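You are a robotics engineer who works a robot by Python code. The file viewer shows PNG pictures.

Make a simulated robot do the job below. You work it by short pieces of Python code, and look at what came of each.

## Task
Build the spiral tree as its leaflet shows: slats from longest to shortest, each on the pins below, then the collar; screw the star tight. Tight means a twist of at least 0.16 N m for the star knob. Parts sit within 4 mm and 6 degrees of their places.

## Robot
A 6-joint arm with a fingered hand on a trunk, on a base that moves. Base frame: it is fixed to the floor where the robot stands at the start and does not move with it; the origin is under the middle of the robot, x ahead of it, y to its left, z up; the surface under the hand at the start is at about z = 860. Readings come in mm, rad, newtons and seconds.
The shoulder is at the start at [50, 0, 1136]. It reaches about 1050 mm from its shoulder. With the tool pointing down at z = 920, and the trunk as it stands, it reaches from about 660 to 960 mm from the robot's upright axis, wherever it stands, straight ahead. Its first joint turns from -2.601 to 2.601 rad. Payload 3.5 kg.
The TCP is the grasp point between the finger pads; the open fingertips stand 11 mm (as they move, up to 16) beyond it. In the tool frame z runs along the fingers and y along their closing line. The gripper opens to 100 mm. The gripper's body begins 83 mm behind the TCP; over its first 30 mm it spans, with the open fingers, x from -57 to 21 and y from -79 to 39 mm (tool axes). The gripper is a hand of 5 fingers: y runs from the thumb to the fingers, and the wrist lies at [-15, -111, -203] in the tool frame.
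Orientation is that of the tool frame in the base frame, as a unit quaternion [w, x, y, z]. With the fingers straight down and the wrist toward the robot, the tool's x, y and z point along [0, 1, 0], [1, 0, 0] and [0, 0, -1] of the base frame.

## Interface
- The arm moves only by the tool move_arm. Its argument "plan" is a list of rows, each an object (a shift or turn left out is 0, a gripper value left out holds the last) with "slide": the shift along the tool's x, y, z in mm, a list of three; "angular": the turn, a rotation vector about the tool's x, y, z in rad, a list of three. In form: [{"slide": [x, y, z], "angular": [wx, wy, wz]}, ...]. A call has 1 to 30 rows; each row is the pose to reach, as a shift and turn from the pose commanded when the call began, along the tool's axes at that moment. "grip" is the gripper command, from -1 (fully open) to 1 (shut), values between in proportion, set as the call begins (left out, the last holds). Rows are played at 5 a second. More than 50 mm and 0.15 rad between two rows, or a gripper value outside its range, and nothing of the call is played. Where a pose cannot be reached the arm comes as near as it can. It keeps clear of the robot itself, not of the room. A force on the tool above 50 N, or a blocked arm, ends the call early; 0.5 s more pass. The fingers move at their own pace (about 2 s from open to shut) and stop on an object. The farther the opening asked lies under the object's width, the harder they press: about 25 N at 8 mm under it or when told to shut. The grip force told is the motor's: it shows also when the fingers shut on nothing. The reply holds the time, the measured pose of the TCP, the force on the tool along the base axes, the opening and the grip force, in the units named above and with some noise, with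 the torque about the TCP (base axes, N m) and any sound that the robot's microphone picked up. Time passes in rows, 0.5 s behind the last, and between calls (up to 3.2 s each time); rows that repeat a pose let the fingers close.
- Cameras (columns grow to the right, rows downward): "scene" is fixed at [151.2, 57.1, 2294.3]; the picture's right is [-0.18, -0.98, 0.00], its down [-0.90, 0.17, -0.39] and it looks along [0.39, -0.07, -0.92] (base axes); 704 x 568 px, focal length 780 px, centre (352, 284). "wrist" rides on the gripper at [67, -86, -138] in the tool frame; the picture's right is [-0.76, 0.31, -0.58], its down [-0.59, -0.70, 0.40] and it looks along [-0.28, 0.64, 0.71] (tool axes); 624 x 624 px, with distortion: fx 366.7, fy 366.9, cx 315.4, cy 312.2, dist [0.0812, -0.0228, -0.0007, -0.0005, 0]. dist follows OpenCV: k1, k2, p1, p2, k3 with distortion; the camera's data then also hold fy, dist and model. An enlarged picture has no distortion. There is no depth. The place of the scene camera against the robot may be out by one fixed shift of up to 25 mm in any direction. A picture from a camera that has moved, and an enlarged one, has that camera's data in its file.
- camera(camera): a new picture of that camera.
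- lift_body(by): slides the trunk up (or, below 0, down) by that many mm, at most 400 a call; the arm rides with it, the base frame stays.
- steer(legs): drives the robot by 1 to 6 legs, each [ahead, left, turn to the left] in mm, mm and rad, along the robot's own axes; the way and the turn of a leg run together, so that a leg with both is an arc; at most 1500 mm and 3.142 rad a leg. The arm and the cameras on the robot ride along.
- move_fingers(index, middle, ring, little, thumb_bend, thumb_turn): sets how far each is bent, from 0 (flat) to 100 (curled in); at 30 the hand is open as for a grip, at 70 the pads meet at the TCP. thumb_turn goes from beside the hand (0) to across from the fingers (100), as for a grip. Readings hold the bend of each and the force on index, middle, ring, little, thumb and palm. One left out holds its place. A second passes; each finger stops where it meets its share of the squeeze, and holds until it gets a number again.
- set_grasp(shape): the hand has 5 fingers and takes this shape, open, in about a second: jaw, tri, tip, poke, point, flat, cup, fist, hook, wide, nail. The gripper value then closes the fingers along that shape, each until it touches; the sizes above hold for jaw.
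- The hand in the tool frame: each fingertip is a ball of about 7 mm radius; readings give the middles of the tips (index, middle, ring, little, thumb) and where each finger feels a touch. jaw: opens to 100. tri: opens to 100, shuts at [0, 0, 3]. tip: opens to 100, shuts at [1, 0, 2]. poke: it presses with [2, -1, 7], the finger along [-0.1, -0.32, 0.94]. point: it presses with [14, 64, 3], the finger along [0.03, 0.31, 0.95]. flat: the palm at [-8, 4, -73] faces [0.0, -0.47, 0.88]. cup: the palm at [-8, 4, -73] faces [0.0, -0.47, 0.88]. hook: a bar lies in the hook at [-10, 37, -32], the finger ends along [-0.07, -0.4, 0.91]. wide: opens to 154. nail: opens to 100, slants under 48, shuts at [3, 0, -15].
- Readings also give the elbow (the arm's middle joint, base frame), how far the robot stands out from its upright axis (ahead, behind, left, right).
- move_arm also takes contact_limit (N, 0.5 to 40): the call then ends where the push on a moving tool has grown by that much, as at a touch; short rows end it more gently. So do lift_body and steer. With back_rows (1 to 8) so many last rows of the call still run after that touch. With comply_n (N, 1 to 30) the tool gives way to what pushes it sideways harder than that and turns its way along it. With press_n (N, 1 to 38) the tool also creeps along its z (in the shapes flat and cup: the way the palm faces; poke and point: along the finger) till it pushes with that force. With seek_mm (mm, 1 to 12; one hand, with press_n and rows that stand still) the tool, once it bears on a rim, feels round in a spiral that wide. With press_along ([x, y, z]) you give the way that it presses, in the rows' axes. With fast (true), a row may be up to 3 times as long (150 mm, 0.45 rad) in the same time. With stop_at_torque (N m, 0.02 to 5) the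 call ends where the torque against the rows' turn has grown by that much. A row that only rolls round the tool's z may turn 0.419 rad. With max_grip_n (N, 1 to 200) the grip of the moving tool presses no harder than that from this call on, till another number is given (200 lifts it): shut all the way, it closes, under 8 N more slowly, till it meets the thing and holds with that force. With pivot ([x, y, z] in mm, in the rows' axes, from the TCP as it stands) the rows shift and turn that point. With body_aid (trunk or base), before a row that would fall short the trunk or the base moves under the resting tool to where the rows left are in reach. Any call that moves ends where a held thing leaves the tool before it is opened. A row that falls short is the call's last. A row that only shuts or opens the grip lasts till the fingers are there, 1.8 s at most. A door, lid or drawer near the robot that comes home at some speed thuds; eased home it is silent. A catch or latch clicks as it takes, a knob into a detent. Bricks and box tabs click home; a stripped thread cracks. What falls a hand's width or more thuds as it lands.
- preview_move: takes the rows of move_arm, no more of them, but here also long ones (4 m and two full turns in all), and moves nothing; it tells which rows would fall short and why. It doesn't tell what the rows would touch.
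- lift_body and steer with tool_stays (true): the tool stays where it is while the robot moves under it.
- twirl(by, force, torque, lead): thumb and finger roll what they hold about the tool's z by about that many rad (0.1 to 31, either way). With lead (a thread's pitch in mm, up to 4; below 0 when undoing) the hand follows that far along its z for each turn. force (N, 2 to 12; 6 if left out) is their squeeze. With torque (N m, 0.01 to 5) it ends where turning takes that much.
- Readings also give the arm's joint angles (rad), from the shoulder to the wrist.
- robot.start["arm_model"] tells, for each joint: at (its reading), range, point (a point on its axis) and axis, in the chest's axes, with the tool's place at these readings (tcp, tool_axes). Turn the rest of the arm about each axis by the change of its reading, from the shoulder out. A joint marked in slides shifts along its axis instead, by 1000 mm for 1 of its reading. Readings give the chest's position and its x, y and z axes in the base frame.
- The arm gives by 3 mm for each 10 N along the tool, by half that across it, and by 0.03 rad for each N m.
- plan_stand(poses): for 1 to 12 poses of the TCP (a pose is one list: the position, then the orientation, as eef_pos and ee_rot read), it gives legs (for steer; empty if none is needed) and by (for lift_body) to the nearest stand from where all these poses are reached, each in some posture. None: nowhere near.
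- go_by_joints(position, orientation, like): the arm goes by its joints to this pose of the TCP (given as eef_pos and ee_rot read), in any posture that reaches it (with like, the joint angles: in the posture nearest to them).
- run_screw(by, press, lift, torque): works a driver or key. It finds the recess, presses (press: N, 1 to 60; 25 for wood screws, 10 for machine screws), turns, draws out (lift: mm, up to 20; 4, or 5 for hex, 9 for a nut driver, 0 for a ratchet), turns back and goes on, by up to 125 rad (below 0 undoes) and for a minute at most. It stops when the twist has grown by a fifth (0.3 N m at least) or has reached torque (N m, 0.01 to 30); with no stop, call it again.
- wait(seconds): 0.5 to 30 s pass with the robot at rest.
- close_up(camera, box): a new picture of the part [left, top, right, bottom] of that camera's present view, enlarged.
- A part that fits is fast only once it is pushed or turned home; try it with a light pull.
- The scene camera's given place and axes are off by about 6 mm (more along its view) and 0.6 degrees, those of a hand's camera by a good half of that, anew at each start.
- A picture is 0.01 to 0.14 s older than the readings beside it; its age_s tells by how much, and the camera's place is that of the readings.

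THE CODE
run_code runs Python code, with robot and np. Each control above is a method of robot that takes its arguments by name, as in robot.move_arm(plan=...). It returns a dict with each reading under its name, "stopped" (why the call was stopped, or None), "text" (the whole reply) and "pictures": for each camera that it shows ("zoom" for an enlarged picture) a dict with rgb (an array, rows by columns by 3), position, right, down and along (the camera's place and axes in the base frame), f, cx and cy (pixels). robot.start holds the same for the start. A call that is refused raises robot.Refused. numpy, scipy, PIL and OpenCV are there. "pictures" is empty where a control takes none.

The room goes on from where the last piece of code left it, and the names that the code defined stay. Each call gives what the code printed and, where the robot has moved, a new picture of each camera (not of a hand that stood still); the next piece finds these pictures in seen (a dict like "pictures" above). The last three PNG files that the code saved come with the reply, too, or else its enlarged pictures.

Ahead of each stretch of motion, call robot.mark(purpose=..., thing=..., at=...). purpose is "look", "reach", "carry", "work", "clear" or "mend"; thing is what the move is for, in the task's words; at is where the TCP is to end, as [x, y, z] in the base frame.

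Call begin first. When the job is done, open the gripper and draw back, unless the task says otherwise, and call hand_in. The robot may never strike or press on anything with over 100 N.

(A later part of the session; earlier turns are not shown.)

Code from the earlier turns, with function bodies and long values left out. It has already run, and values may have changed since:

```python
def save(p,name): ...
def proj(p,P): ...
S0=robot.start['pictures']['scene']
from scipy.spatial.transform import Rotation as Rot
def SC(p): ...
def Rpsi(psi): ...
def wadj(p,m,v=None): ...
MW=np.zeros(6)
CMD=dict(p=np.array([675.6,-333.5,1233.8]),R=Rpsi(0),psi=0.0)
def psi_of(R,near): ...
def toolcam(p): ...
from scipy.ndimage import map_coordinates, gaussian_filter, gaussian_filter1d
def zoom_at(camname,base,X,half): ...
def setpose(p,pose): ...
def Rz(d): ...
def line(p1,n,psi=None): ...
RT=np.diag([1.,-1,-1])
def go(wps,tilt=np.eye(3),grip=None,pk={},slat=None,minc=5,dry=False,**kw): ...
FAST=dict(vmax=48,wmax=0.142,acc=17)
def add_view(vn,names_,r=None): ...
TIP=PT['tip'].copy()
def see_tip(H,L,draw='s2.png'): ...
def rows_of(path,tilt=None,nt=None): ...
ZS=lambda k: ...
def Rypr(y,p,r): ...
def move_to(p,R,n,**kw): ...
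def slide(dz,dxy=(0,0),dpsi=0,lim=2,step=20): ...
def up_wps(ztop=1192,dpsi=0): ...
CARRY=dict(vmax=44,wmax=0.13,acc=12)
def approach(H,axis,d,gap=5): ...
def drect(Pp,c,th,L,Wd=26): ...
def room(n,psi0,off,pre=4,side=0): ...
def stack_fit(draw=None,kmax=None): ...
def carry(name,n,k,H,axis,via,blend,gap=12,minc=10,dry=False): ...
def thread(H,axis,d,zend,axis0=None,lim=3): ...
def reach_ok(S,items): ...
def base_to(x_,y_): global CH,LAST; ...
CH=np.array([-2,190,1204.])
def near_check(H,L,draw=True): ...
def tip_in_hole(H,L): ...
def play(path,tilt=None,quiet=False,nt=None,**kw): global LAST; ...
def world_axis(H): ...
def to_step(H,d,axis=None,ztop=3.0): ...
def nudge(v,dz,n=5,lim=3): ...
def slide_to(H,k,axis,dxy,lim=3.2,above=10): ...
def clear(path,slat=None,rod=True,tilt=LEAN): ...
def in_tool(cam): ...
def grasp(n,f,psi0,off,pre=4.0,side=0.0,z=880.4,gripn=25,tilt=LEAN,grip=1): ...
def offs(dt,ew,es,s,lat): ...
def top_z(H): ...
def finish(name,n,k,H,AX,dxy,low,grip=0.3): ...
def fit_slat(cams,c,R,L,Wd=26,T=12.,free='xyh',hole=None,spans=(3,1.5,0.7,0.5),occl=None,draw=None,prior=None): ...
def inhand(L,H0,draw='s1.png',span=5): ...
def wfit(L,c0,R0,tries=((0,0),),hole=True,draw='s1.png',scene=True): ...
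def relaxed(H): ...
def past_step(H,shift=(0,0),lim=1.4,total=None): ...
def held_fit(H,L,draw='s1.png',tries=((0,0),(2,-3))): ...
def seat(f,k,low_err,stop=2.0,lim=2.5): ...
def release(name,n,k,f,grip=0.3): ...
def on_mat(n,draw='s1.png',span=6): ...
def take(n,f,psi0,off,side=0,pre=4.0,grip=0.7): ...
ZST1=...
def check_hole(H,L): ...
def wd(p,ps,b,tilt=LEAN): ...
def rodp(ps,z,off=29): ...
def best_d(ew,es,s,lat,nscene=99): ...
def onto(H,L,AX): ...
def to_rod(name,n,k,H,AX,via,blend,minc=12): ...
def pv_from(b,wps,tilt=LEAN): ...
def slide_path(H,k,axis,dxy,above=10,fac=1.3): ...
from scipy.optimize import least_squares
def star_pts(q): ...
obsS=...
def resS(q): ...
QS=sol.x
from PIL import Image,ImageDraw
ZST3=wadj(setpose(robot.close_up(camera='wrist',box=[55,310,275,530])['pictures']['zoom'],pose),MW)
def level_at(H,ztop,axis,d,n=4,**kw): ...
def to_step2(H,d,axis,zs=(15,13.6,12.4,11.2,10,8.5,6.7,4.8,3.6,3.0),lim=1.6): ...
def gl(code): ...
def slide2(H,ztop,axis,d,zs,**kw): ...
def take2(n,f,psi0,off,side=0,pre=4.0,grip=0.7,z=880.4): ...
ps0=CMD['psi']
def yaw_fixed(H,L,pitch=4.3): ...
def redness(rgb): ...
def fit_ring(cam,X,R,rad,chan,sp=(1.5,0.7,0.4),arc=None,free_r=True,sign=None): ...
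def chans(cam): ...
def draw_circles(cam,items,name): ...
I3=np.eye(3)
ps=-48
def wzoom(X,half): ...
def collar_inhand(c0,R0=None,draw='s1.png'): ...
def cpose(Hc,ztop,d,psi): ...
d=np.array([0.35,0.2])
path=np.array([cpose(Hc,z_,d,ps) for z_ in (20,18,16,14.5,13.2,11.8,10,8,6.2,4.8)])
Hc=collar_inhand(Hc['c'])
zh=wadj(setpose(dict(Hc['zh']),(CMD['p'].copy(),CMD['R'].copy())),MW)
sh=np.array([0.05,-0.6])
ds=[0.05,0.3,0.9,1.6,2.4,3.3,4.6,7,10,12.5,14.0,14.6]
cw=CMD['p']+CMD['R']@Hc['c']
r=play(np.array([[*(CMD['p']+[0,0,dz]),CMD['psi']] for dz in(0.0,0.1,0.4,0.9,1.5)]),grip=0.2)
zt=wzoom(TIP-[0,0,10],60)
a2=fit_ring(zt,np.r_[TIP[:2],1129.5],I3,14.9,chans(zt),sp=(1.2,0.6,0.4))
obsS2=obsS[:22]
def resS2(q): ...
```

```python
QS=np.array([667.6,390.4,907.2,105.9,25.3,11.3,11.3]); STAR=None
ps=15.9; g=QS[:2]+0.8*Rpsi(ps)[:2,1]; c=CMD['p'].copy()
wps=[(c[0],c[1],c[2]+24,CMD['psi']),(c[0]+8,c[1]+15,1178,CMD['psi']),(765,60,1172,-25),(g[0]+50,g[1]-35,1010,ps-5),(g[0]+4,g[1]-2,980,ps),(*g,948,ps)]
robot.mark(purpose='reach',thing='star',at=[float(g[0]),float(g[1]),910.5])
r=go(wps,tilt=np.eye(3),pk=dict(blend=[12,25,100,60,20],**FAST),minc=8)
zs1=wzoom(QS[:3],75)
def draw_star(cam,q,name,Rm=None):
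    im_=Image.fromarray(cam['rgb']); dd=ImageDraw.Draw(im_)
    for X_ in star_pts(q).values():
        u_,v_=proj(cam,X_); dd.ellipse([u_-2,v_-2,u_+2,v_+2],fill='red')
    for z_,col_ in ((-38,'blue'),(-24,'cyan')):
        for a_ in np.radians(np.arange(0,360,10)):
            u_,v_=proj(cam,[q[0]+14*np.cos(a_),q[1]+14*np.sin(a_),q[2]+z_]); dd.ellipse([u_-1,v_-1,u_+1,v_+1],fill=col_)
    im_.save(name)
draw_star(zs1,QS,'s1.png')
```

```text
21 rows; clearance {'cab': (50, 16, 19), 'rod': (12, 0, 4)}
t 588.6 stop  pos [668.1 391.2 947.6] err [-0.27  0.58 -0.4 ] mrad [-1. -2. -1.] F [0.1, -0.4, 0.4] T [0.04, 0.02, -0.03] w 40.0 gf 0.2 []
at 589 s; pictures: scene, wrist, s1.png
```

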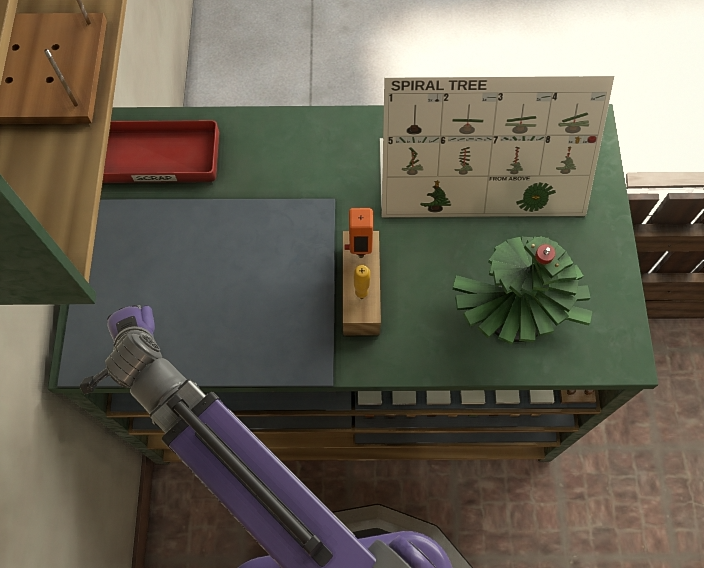

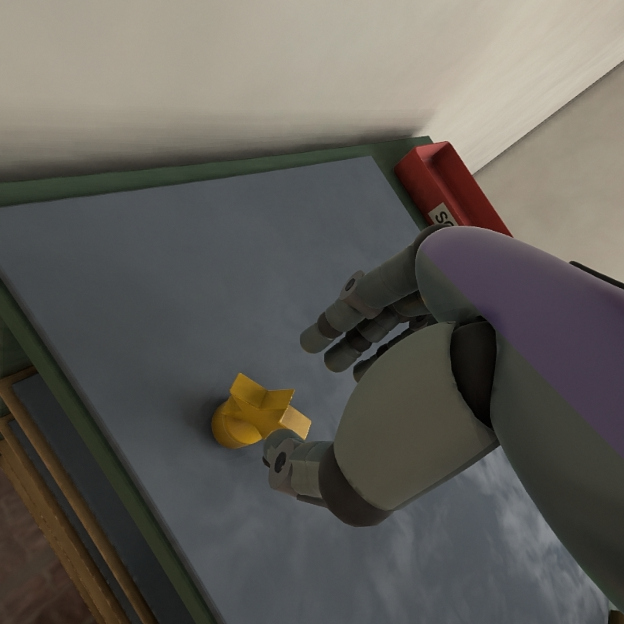

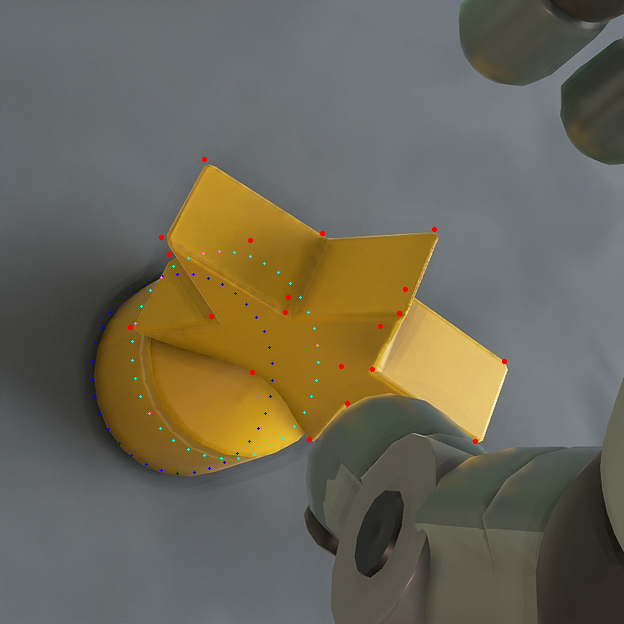

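```python
from matplotlib.path import Path as MPath
```

```text
Traceback (most recent call last):
  File "code185", line 1, in <module>
    from matplotlib.path import Path as MPath
ModuleNotFoundError: No module named 'matplotlib'
at 589 s; pictures: none, as the robot has not moved
```

```python
SD=dict(zc=38.0,Ro=25.3,Ri=11.3,T=11.3,rb=14.0,hb=15.0)
def star_poly(D):
    A=np.radians(36*np.arange(10)); r_=np.where(np.arange(10)%2==0,D['Ro'],D['Ri']); return np.c_[r_*np.sin(A),D['zc']+r_*np.cos(A)]
def in_star(Pl,D,m=0.35):
    x,y,z=Pl[...,0],Pl[...,1],Pl[...,2]; zz=z-D['zc']; a_=np.abs((np.arctan2(x,zz)+np.pi/5)%(2*np.pi/5)-np.pi/5); r_=np.hypot(x,zz)
    p0=np.array([D['Ro'],0]); p1=D['Ri']*np.array([np.cos(np.pi/5),np.sin(np.pi/5)]); e_=p1-p0; n_=np.array([e_[1],-e_[0]])/np.linalg.norm(e_)
    plate=((r_*np.cos(a_)-p0[0])*n_[0]+(r_*np.sin(a_))*n_[1]<-m)&(np.abs(y)<D['T']/2-m)
    rr=np.hypot(x,y); base=(rr<D['rb']-m)&(z>m)&(z<D['hb']-m)
    dome=((rr/13.)**2+((z-D['hb'])/8.)**2<1)&(z>=D['hb']-m)
    return plate|base|dome
def star_samples(D,cl,step=1.2):
    """sample parameters (kind,i,s,t) of the edges"""
    S=[]
    for i in range(10):
        for s_ in(1,-1): S+=[(0,i,s_,t) for t in np.linspace(0.12,0.88,11)]
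        if i%2==0: S+=[(1,i,0,t) for t in np.linspace(0.15,0.85,7)]
    a0=np.arctan2(cl[1],cl[0])
    S+=[(2,0,0,a0+t) for t in np.radians(np.arange(-78,79,4))]
    ac=np.arccos(D['rb']/np.hypot(cl[0],cl[1]))
    for s_ in(1,-1): S+=[(3,0,a0+s_*ac,t) for t in np.linspace(0.15,0.85,7)]
    return S
def star_xyz(S,D):
    Pg=star_poly(D); X=[];Tn=[]
    for k,i,s_,t in S:
        if k==0: a_,b_=Pg[i],Pg[(i+1)%10]; p=a_+(b_-a_)*t; X.append([p[0],s_*D['T']/2,p[1]]); Tn.append([b_[0]-a_[0],0,b_[1]-a_[1]])
        elif k==1:
            p=Pg[i]; cc=np.array([0,D['zc']]); p=p-(p-cc)/D['Ro']*0.6; X.append([p[0],(t-0.5)*D['T'],p[1]]); Tn.append([0,1,0])
        elif k==2: X.append([D['rb']*np.cos(t),D['rb']*np.sin(t),0.2]); Tn.append([-np.sin(t),np.cos(t),0])
        else: X.append([D['rb']*np.cos(s_),D['rb']*np.sin(s_),t*D['hb']]); Tn.append([0,0,1])
    Tn=np.array(Tn,float); return np.array(X),Tn/np.linalg.norm(Tn,axis=1)[:,None]
def yellowness(rgb):
    a_=gaussian_filter1d(gaussian_filter1d(rgb.astype(float),0.8,axis=0),0.8,axis=1); return (a_[...,0]-a_[...,2])/(a_[...,0]+a_[...,2]+20)-np.clip((a_[...,0]-1.9*a_[...,1])/(a_[...,0]+20),0,1)*2-np.clip((a_[...,1]-a_[...,0])/(a_[...,0]+20),0,1)*2,a_
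def star_obs(cam,c,R,D,span,sil=True):
    cl=R.T@(np.array(cam['position'])-c); S=star_samples(D,cl); X,Tn=star_xyz(S,D)
    v=cl-X; v/=np.linalg.norm(v,axis=1)[:,None]; ts=np.arange(0.6,70,0.5)
    hid=in_star(X[:,None]+ts[None,:,None]*v[:,None],D).any(1)|in_star(X,D,0.9)
    nn=np.cross(Tn,v); nn/=np.linalg.norm(nn,axis=1)[:,None]; tt=np.arange(-70,70,0.4)
    hp=in_star((X+1.1*nn)[:,None]+tt[None,:,None]*v[:,None],D,0).any(1); hm=in_star((X-1.1*nn)[:,None]+tt[None,:,None]*v[:,None],D,0).any(1)
    nn[hp&~hm]*=-1; silh=hp^hm; keep=~hid&silh
    if '_y' not in cam: cam['_y']=yellowness(cam['rgb'])
    Y,A=cam['_y']; t=np.arange(-span-0.8,span+0.81,0.04); out=[]
    for j in np.where(keep)[0]:
        uv=proj(cam,c+(X[j]+t[:,None]*nn[j])@R.T)
        if uv.min()<2 or uv[:,0].max()>Y.shape[1]-3 or uv[:,1].max()>Y.shape[0]-3: continue
        y_=map_coordinates(Y,[uv[:,1],uv[:,0]],order=1); g_=-gaussian_filter1d(y_,3,order=1,mode='nearest'); g_[:20]=0; g_[-20:]=0; k=int(np.argmax(g_))
        if k<=20 or k>=len(t)-21 or y_[k-18]<0.3 or y_[k-18]-y_[k+18]<0.22: continue
        n2=uv[-1]-uv[0]; tg=proj(cam,c+np.array([X[j]-Tn[j],X[j]+Tn[j]])@R.T); tg=tg[1]-tg[0]; n2=np.array([-tg[1],tg[0]])/np.linalg.norm(tg)
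        out.append((S[j],uv[k],n2,np.linalg.norm(c+R@X[j]-cam['position'])/cam['f']))
    return out
def fit_star(cams,c,R,free='xyh',D=None,spans=(1.8,1.0,0.6),shape=(),prior=None,draw=None):
    D=dict(SD if D is None else D); c=np.array(c,float); R=R.copy(); keys=[k for k in 'xyzhpr' if k in free]
    for sp in spans:
        obs=[star_obs(cm,c,R,D,sp) for cm in cams]
        def unpack(x):
            v=dict(zip(keys,x)); cc=c+[v.get('x',0),v.get('y',0),v.get('z',0)]; Rr=R@Rypr(v.get('h',0),v.get('p',0),v.get('r',0))
            Dd=dict(D); Dd.update({k:D[k]+x[len(keys)+i] for i,k in enumerate(shape)}); return cc,Rr,Dd
        def res(x):
            cc,Rr,Dd=unpack(x); o=[]
            for cm,ob in zip(cams,obs):
                if len(ob)<2: continue
                X,_=star_xyz([b[0] for b in ob],Dd); uv=proj(cm,cc+X@Rr.T); o.append(((uv-[b[1] for b in ob])*[b[2] for b in ob]).sum(1)*[b[3] for b in ob]/0.15)
            return np.concatenate(o+[prior(cc,Rr) if prior else []])
        s=least_squares(res,np.zeros(len(keys)+len(shape)),loss='soft_l1'); c,R,D=unpack(s.x)
    sd=np.sqrt(np.diag(np.linalg.pinv(s.jac.T@s.jac)))
    if draw:
        im_=Image.fromarray(cams[0]['rgb']); dd=ImageDraw.Draw(im_)
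        X,_=star_xyz([b[0] for b in obs[0]],D)
        for b,(u_,v_) in zip(obs[0],proj(cams[0],c+X@R.T)): dd.ellipse([b[1][0]-2,b[1][1]-2,b[1][0]+2,b[1][1]+2],fill='red'); dd.ellipse([u_-1,v_-1,u_+1,v_+1],fill='cyan')
        im_.save(draw)
    return dict(c=c,R=R,D=D,n=[len(o) for o in obs],med=float(np.median(np.abs(s.fun))*0.15),sd=dict(zip(keys+list(shape),sd.round(2))),eul=Rot.from_matrix(R).as_euler('ZYX',degrees=True))
for nm_,cm in (('s1.png',zs1),('s2.png',ZST3),('s3.png',ZST1)):
    fs=fit_star([cm],[667.6,390.6,869.2],Rz(105.9),free='xyh',shape=('zc','Ro','Ri','T','rb'),draw=nm_); print(fs['c'],fs['eul'],{k:round(float(v),2) for k,v in fs['D'].items()},fs['n'],fs['med'],fs['sd'])
```

```text
[667.83 389.86 869.2 ] [106.06   0.     0.  ] {'zc': 38.13, 'Ro': 26.11, 'Ri': 10.24, 'T': 11.15, 'rb': 14.22, 'hb': 15.0} [128] 0.06936650254558442 {'x': np.float64(0.07), 'y': np.float64(0.03), 'h': np.float64(0.12), 'zc': np.float64(0.14), 'Ro': np.float64(0.05), 'Ri': np.float64(0.13), 'T': np.float64(0.1), 'rb': np.float64(0.05)}
[666.7 390.7 869.2] [105.77   0.     0.  ] {'zc': 38.3, 'Ro': 26.0, 'Ri': 10.72, 'T': 11.58, 'rb': 13.95, 'hb': 15.0} [142] 0.10048645725233736 {'x': np.float64(0.1), 'y': np.float64(0.03), 'h': np.float64(0.09), 'zc': np.float64(0.33), 'Ro': np.float64(0.08), 'Ri': np.float64(0.12), 'T': np.float64(0.06), 'rb': np.float64(0.08)}
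[667.68 392.35 869.2 ] [105.57   0.     0.  ] {'zc': 38.3, 'Ro': 26.15, 'Ri': 10.7, 'T': 10.84, 'rb': 13.91, 'hb': 15.0} [122] 0.06292514950052887 {'x': np.float64(0.07), 'y': np.float64(0.02), 'h': np.float64(0.2), 'zc': np.float64(0.07), 'Ro': np.float64(0.04), 'Ri': np.float64(0.06), 'T': np.float64(0.14), 'rb': np.float64(0.05)}
at 589 s; pictures: s1.png, s2.png, s3.png
```

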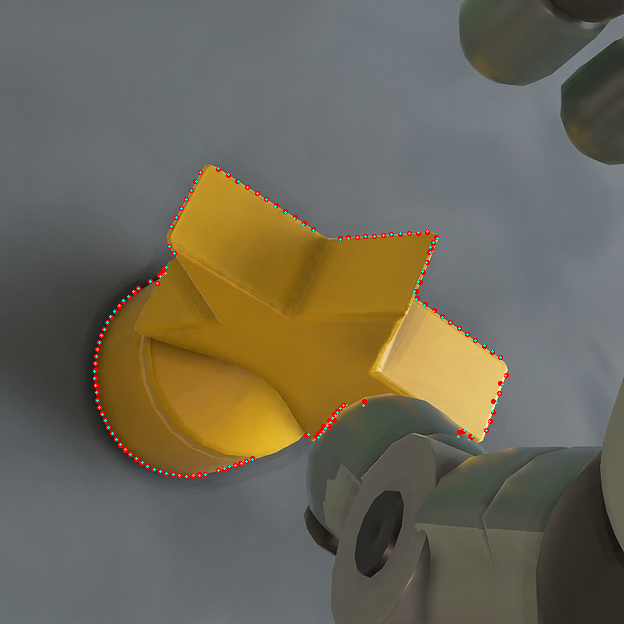

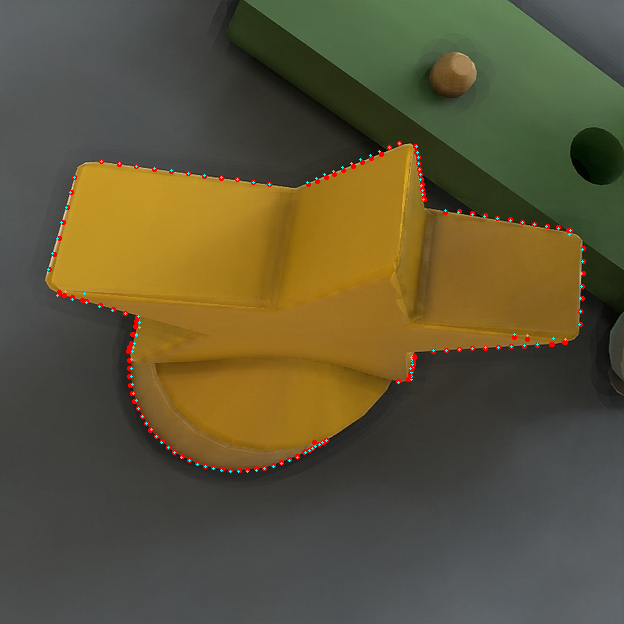

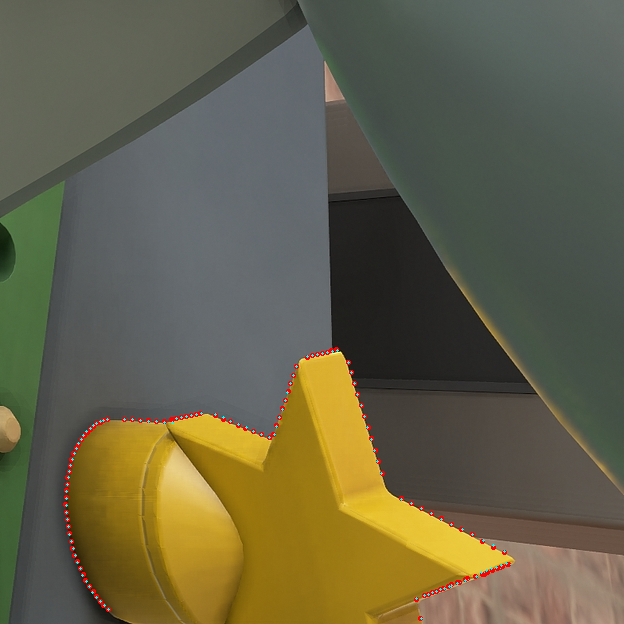

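```python
SD.update(zc=38.2,Ro=26.1,Ri=10.6,T=11.2,rb=14.05)
fs=fit_star([zs1],[667.8,389.9,869.2],Rz(106),free='xyh'); print(fs['c'],fs['eul'])
ps=fs['eul'][0]-90; g=fs['c'][:2]+0.5*Rpsi(ps)[:2,1]-0.3*Rpsi(ps)[:2,0]; z=910.8
path=np.array([[*(CMD['p'][:2]*0.3+g*0.7),943,ps]]+[[*g,zz,ps] for zz in (934,925,918,913.5,911.4,z)])
r=play(path,grip=0.45,contact_limit=2.5); print(r['finger forces'],r['fingertips'])
assert not r['stopped']
r=play(line(CMD['p'],7),grip=0.97,max_grip_n=25); print(r['finger forces'],r['fingertips'])
def star_inhand(c0,R0,free='xyzhpr',draw='s1.png',prior=None,spans=(2.0,1.0,0.6)):
    w=robot.camera(camera='wrist')['pictures']['wrist']; zh=toolcam(zoom_at('wrist',toolcam(w),c0+R0[:,2]*35,70))
    f=fit_star([zh],c0,R0,free=free,draw=draw,prior=prior,spans=spans); f['eul']=Rot.from_matrix(RT.T@f['R']).as_euler('ZYX',degrees=True); f['zh']=zh
    print('star foot in hand',f['c'],'ypr',f['eul'],f['n'],'%.2f'%f['med'],{k:float(v) for k,v in f['sd'].items()}); return f
Hs=star_inhand(np.array([0.3,-0.5,41.6]),RT.copy(),free='xyh'); Hs2=star_inhand(Hs['c'],Hs['R'],draw='s2.png')
```

```text
[667.65 389.91 869.2 ] [106.03   0.     0.  ]
t 590.5 stop  pos [667.7 389.7 910.6] err [-0.52 -0.06 -0.2 ] mrad [-1. -2. -3.] F [0.6, -0.5, -0.6] T [0.0, -0.04, -0.01] w 27.7 gf 0.0 []
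[0.0, 0.0, 0.0, 0.0, 0.0, 0.1] [[5.4, 21.4, 3.7], [-11.6, 20.8, 4.3], [-27.8, 20.9, 0.1], [-42.8, 23.5, -11.0], [0.0, -21.5, 2.7]]
t 593.5 stop  pos [667.8 389.7 910.9] err [-0.42 -0.06  0.1 ] mrad [-1. -2. -3.] F [0.8, 0.1, 0.1] T [0.03, 0.0, -0.03] w 6.5 gf 25.0 []
[15.4, 7.6, 0.5, 0.0, 23.4, 0.0] [[2.8, 11.4, 2.1], [-12.5, 7.4, 2.7], [-27.5, 3.1, -1.3], [-43.1, 5.5, -11.6], [1.5, -10.2, 2.5]]
star foot in hand [-1.64 -0.56 41.6 ] ypr [-2.25  0.    0.  ] [51] 0.09 {'x': 0.04, 'y': 0.04, 'h': 1.1}
star foot in hand [-1.34 -1.22 39.92] ypr [-14.8    3.43   0.07] [91] 0.07 {'x': 0.13, 'y': 0.14, 'z': 0.4, 'h': 0.28, 'p': 0.08, 'r': 0.24}
at 594 s; pictures: scene, wrist, s1.png, s2.png
```

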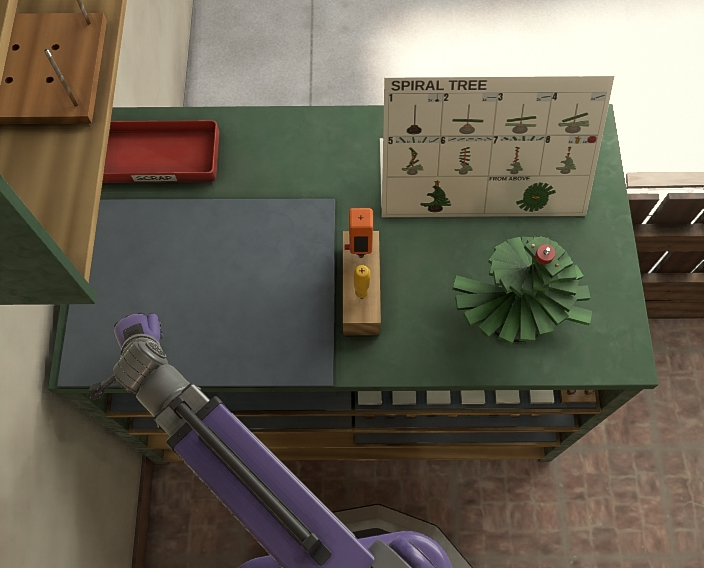

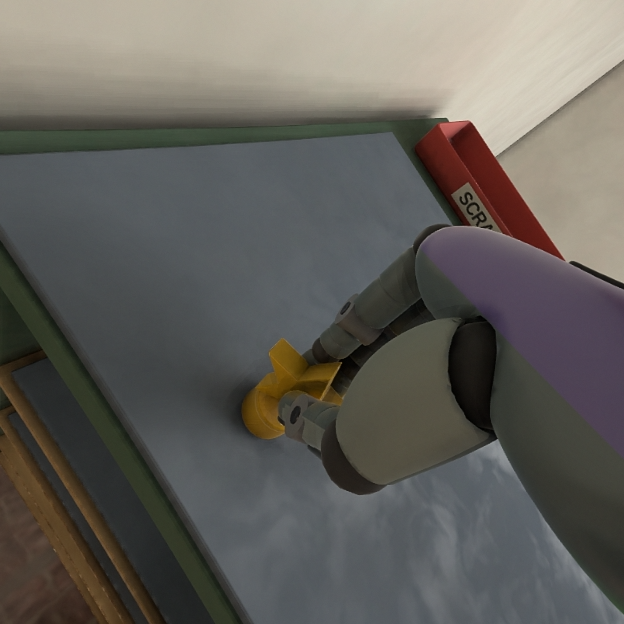

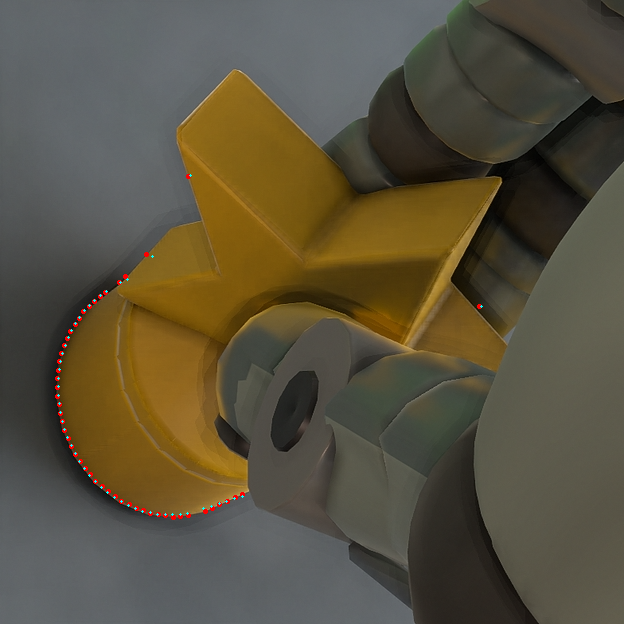

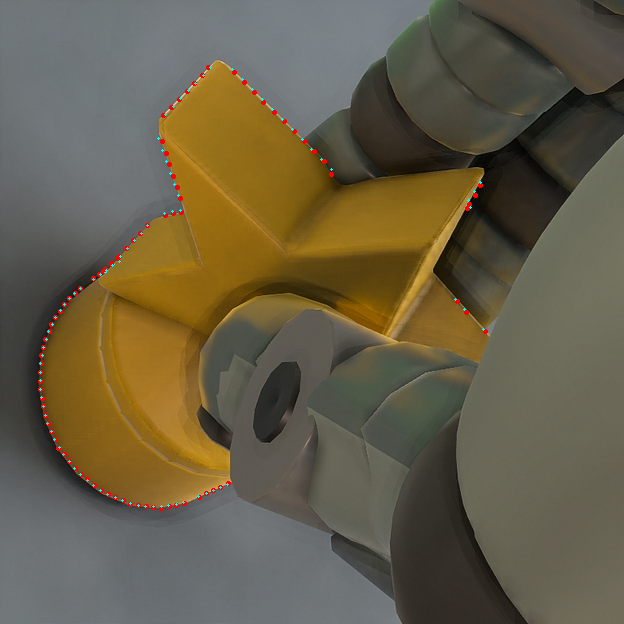

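```python
def star_pose(Hs,zfoot,d,psi):
    """tool pose with the star upright, its foot at TIP+(d,zfoot); psi is the tool's heading"""
    R0=Hs['R'].T; R=Rz(psi-psi_of(R0,0))@R0; tl=Rpsi(psi).T@R
    return np.r_[np.r_[TIP[:2]+d,TIP[2]+zfoot]-R@Hs['c'],psi],tl
Hs=Hs2
P1,tl=star_pose(Hs,7,np.zeros(2),12); print(P1,Rot.from_matrix(tl).as_rotvec(degrees=True),(Rpsi(12)@tl@Hs['R'])[:,2])
for zf in (40,7,0,-10):
    rng_=[p_ for p_ in range(-156,40,4) if pv_from(CH,[(760,100,1150,0),(650,-250,1200,-50),tuple(star_pose(Hs,zf,np.zeros(2),p_)[0])],tilt=tl).startswith('every')]
    print(zf,rng_[0],rng_[-1])
c=CMD['p'].copy(); ps0=CMD['psi']
wps=[(c[0]+3,c[1],965,ps0),(c[0]+70,c[1]-70,1030,ps0-4),(775,40,1215,5),(P1[0]+3,P1[1]+10,P1[2]+38,8),tuple(P1)]
p=go(wps,tilt=tl,pk=dict(blend=[30,60,90,30],**CARRY),dry=True)
```

```text
[ 642.08 -329.   1187.43   12.  ] [-0.94  3.3  -0.03] [0. 0. 1.]
Traceback (most recent call last):
  File "code188", line 9, in <module>
    print(zf,rng_[0],rng_[-1])
             ~~~~^^^
IndexError: list index out of range
at 594 s; pictures: scene, wrist
```

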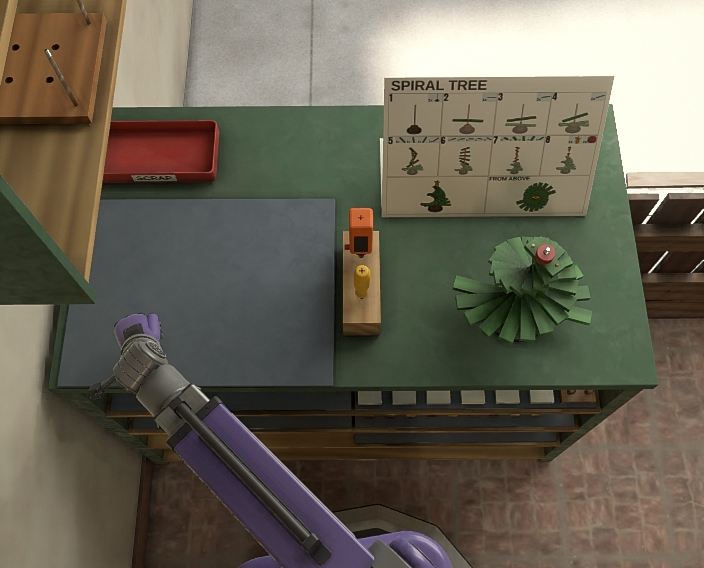

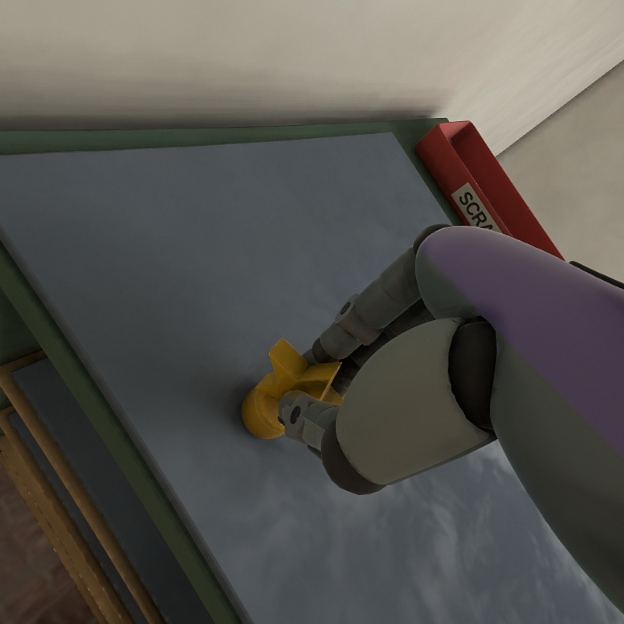

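```python
pre_=[(760,330,1000,10),(850,100,1150,0),(720,-250,1200,-50)]
print(pv_from(CH,pre_,tilt=tl))
for zf in (40,7,0,-10):
    rng_=[p_ for p_ in range(-156,40,4) if pv_from(CH,pre_+[tuple(star_pose(Hs,zf,np.zeros(2),p_)[0])],tilt=tl).startswith('every')]
    print(zf,rng_[:1],rng_[-1:])
c=CMD['p'].copy(); ps0=CMD['psi']
wps=[(c[0]+3,c[1],965,ps0),(c[0]+80,c[1]-60,1030,ps0-4),(800,40,1215,5),(P1[0]+3,P1[1]+10,P1[2]+38,8),tuple(P1)]
p=go(wps,tilt=tl,pk=dict(blend=[30,60,90,30],**CARRY),dry=True)
```

```text
every row is in reach
40 [-140] [20]
7 [-144] [20]
0 [-144] [20]
-10 [-144] [20]
25 rows; clearance {'cab': (53, 4, 19), 'rod': (37, 24, 4)}
every row is in reach
at 594 s; pictures: scene, wrist
```

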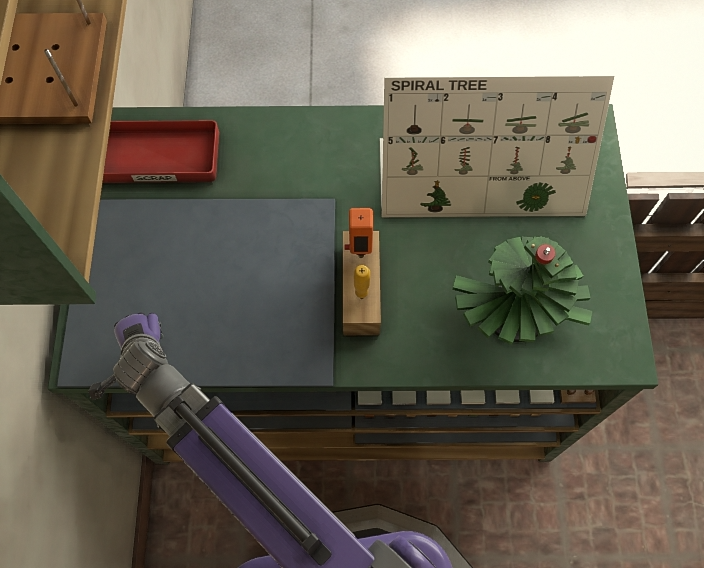

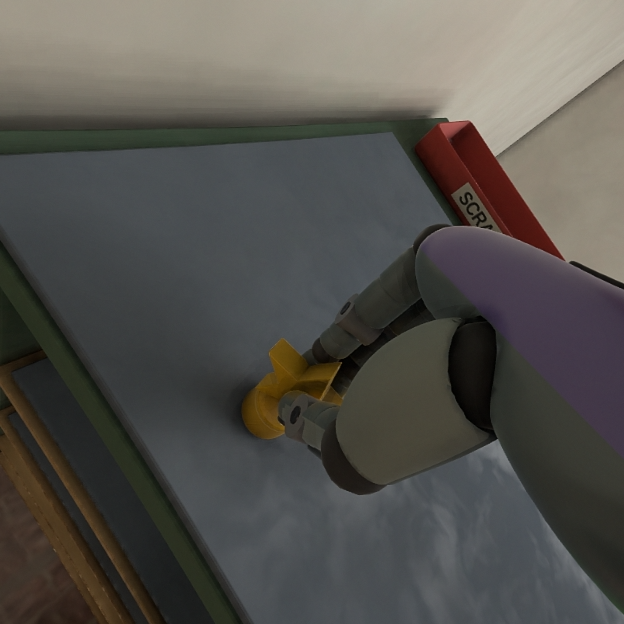

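```python
P1,tl=star_pose(Hs,8,np.zeros(2),15)
wps=[(c[0]+3,c[1],965,ps0),(c[0]+80,c[1]-60,1030,ps0),(800,40,1215,15),(P1[0]+3,P1[1]+10,P1[2]+38,15),tuple(P1)]
robot.mark(purpose='carry',thing='star',at=[float(P1[0]),float(P1[1]),float(P1[2]-9)])
r=go(wps,tilt=tl,pk=dict(blend=[30,60,90,30],**CARRY),minc=10); print(r['finger forces'],r['fingertips'])
Hs=star_inhand(Hs['c'],Hs['R'],draw='s1.png',spans=(3,2,1,0.6))
cw=CMD['p']+CMD['R']@Hs['c']; Rw=CMD['R']@Hs['R']; print('foot-tip',cw-TIP,'axis',Rw[:,2])
zs=SC(zoom_at('scene',SC(S0),TIP+[0,0,20],35)); fsS=fit_star([zs],cw,Rw,free='xy',draw='s2.png'); print('scene',fsS['c']-TIP,fsS['n'],fsS['med'],fsS['sd'])
zt=wzoom(TIP-[0,0,8],60); save(zt,'s3.png')
```

```text
25 rows; clearance {'cab': (56, 4, 19), 'rod': (38, 24, 4)}
t 599.8 stop  pos [ 642.  -329.4 1187. ] err [-0.12 -0.44 -1.43] mrad [-4. -2.  1.] F [-1.5, 0.0, 0.2] T [0.01, 0.0, 0.0] w 2.3 gf 25.2 []
[10.6, 9.2, 1.5, 0.0, 20.6, 0.0] [[5.9, 9.2, 1.8], [-12.3, 9.0, 4.0], [-27.9, 4.4, 0.0], [-43.1, 5.5, -11.6], [-2.4, -11.8, 3.0]]
star foot in hand [-4.95 -0.24 41.09] ypr [ 0.32  6.21 -2.56] [97] 0.06 {'x': 0.11, 'y': 0.12, 'z': 0.34, 'h': 0.23, 'p': 0.08, 'r': 0.13}
foot-tip [ 1.88 -3.16  6.64] axis [-0.07  0.03  1.  ]
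scene [ 0.88 -2.64  6.64] [73] 0.08850575120555652 {'x': np.float64(0.03), 'y': np.float64(0.04)}
at 600 s; pictures: scene, wrist, s1.png, s2.png, s3.png
```

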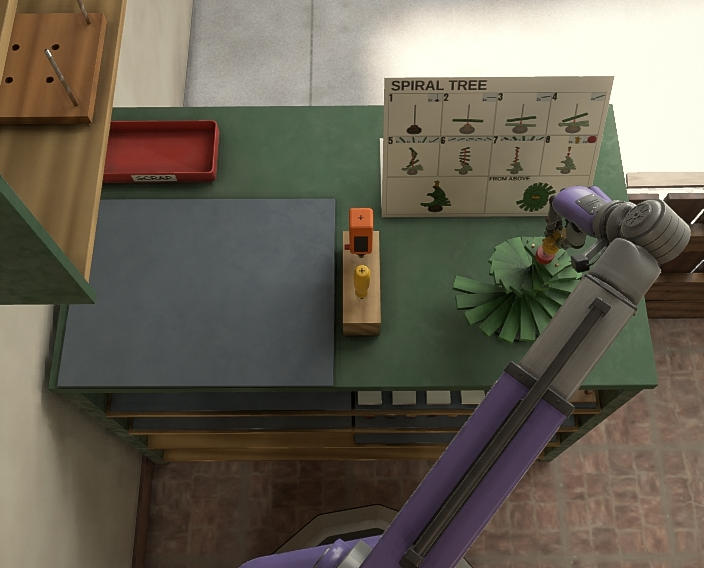

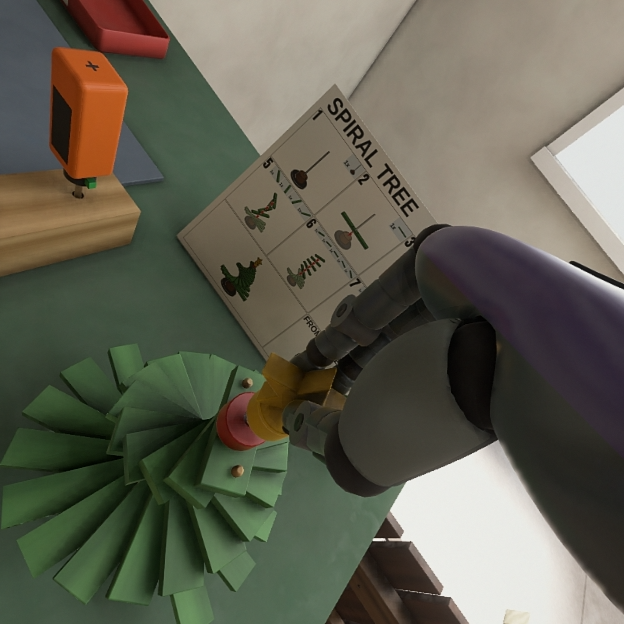

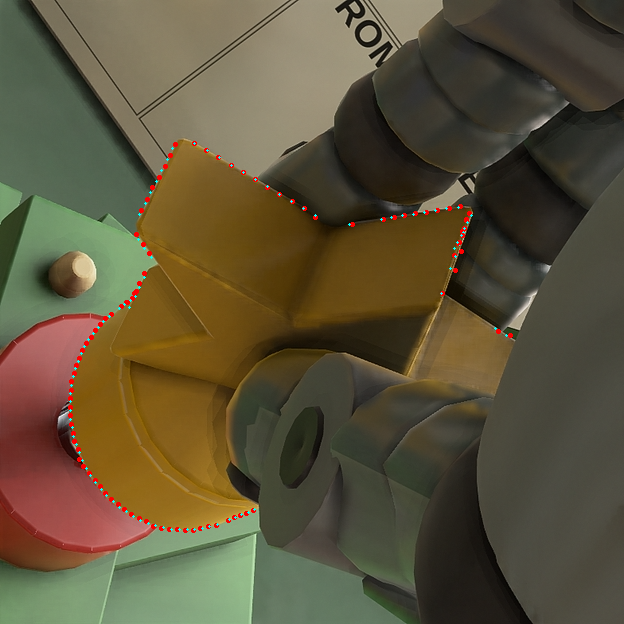

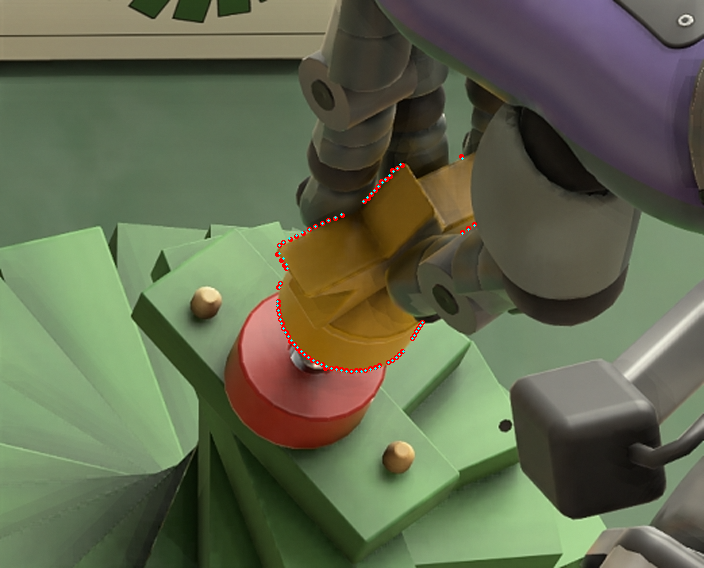

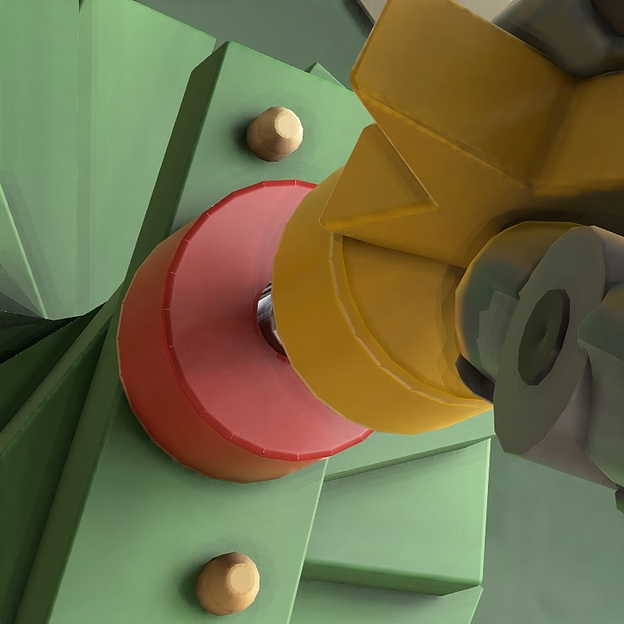

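```python
def ring_arc(cam,X,rad,a0,a1,sp=(1.2,0.6,0.4)):
    return fit_ring(cam,X,I3,rad,chans(cam),sp=sp,arc=np.radians(np.linspace(a0,a1,90)),free_r=False)
def collar_ref(cam,half=105):
    v_=np.array(cam['position'])[:2]-TIP[:2]; a0=np.degrees(np.arctan2(v_[1],v_[0]))
    return ring_arc(cam,np.r_[TIP[:2],1129.3],14.85,a0-half,a0+half)
aw=collar_ref(zt); as_=collar_ref(zs); print('collar by wrist',aw[0]-TIP,aw[2],'by scene',as_[0]-TIP,as_[2])
draw_circles(zt,[(aw[0],I3,14.85,'cyan')],'s1.png'); draw_circles(zs,[(as_[0],I3,14.85,'cyan'),(TIP-[0,0,11],I3,4,'blue')],'s2.png')
for dz in (-1,0,1):
    fa=fit_star([zs],cw+[0,0,dz],Rw,free='xy'); zhw=wadj(setpose(dict(Hs['zh']),(CMD['p'].copy(),CMD['R'].copy())),MW); fb=fit_star([zhw],cw+[0,0,dz],Rw,free='xy')
    print(dz,'scene',(fa['c']-TIP)[:2],'wrist',(fb['c']-TIP)[:2],fa['med'],fb['med'])
fa=fit_star([zs],fsS['c'],Rw,free='xyhpr'); print('scene tilt',fa['c']-TIP,fa['R'][:,2],fa['sd'],fa['med'])
```

```text
collar by wrist [  1.06   0.51 -11.18] 0.10027524960930023 by scene [ -0.45   1.01 -11.18] 0.03174381255601055
-1 scene [ 1.3  -2.99] wrist [ 2.42 -3.32] 0.08669961859433975 0.08738957845657205
0 scene [ 0.88 -2.64] wrist [ 1.88 -3.15] 0.08850575120555652 0.05088988244970401
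1 scene [ 0.47 -2.3 ] wrist [ 1.34 -3.  ] 0.10315043326106951 0.12250027091209734
scene tilt [ 0.96 -2.68  6.64] [-0.08  0.04  1.  ] {'x': np.float64(0.04), 'y': np.float64(0.04), 'h': np.float64(0.25), 'p': np.float64(0.15), 'r': np.float64(0.1)} 0.08599381180408848
at 600 s; pictures: s1.png, s2.png
```

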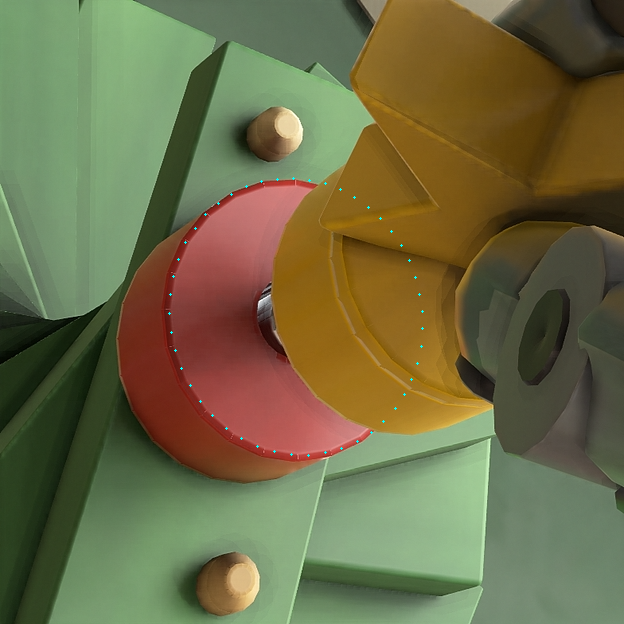

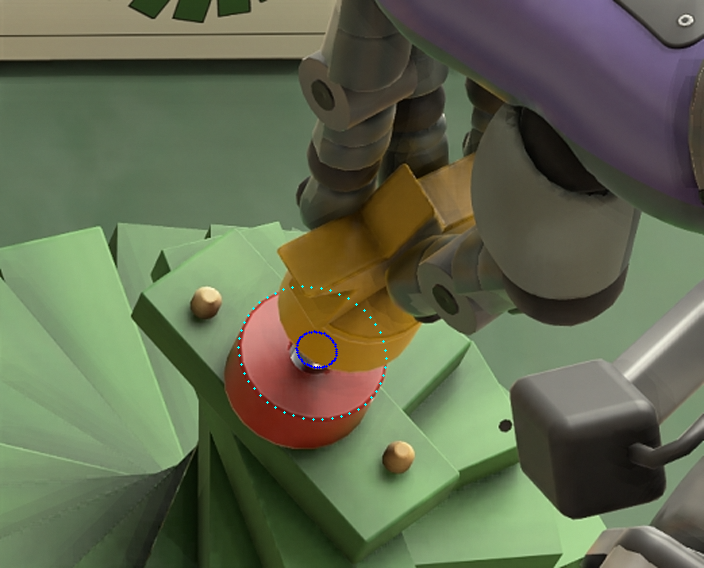

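```python
def star_to(Hs,zfoot,d,psi,n=4,**kw):
    P1,tl=star_pose(Hs,zfoot,d,psi)
    T0=Rpsi(CMD['psi']).T@CMD['R']; dT=Rot.from_matrix(T0.T@tl).as_rotvec(); X0=CMD['p']+CMD['R']@Hs['c']; X1=np.r_[TIP[:2]+d,TIP[2]+zfoot]; path=[]
    for i in range(n):
        t=(i+1)/n; p_=CMD['psi']+(psi-CMD['psi'])*t; R=Rpsi(p_)@T0@Rot.from_rotvec(dT*t).as_matrix()
        path.append(np.r_[X0+(X1-X0)*[t,t,t*t]-R@Hs['c'],p_])
    t=robot.preview_move(plan=rows_of(np.array(path),tl)[0])['text'].split('\n')[0]
    if not t.startswith('every'): raise RuntimeError(t)
    return play(np.array(path),tilt=tl,**kw)
def star_check(Hs,draw=True):
    Hs=star_inhand(Hs['c'],Hs['R'],draw='s1.png' if draw else None,spans=(3,2,1,0.6))
    cw=CMD['p']+CMD['R']@Hs['c']; Rw=CMD['R']@Hs['R']; print('foot-tip',cw-TIP,'axis deg',np.degrees(Rw[:2,2]),'heading %.1f'%np.degrees(np.arctan2(Rw[1,0],Rw[0,0])))
    zs=SC(zoom_at('scene',SC(S0),TIP+[0,0,20],35))
    try:
        fa=fit_star([zs],cw-[1,0,0],Rw,free='xy',draw='s2.png' if draw else None); print('scene',(fa['c']-TIP)[:2],fa['n'],'%.2f'%fa['med'],'collar',(collar_ref(zs)[0]-TIP)[:2])
    except Exception as e_: print('scene hidden')
    zt=wzoom(TIP-[0,0,8],60); print('collar by wrist',(collar_ref(zt,80)[0]-TIP)[:2])
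    if draw: save(zt,'s3.png')
    return Hs
r=star_to(Hs,3.5,np.array([1.0,0.]),15); print(r['finger forces'],r['fingertips'])
Hs=star_check(Hs)
```

```text
t 601.2 stop  pos [ 645.7 -327.  1184.3] err [ 1.45  0.16 -1.01] mrad [ 1. -2.  2.] F [-0.9, 1.1, 0.4] T [0.02, 0.03, -0.03] w 3.5 gf 17.6 []
[10.2, 10.7, 0.0, 0.0, 14.3, 0.0] [[6.2, 10.1, 2.6], [-11.5, 9.9, 4.1], [-27.6, 0.0, -1.0], [-43.1, 5.5, -11.6], [1.6, -9.9, 1.7]]
star foot in hand [-1.88  1.19 31.08] ypr [ -1.78  11.51 -14.96] [45] 0.10 {'x': 1.25, 'y': 1.51, 'z': 3.59, 'h': 4.47, 'p': 2.99, 'r': 3.32}
foot-tip [ 2.32  2.39 13.71] axis deg [-12.97   2.3 ] heading 103.5
scene [2.82 4.64] [44] 0.05 collar [-0.    0.66]
collar by wrist [-0.22  0.21]
at 601 s; pictures: scene, wrist, s1.png, s2.png, s3.png
```

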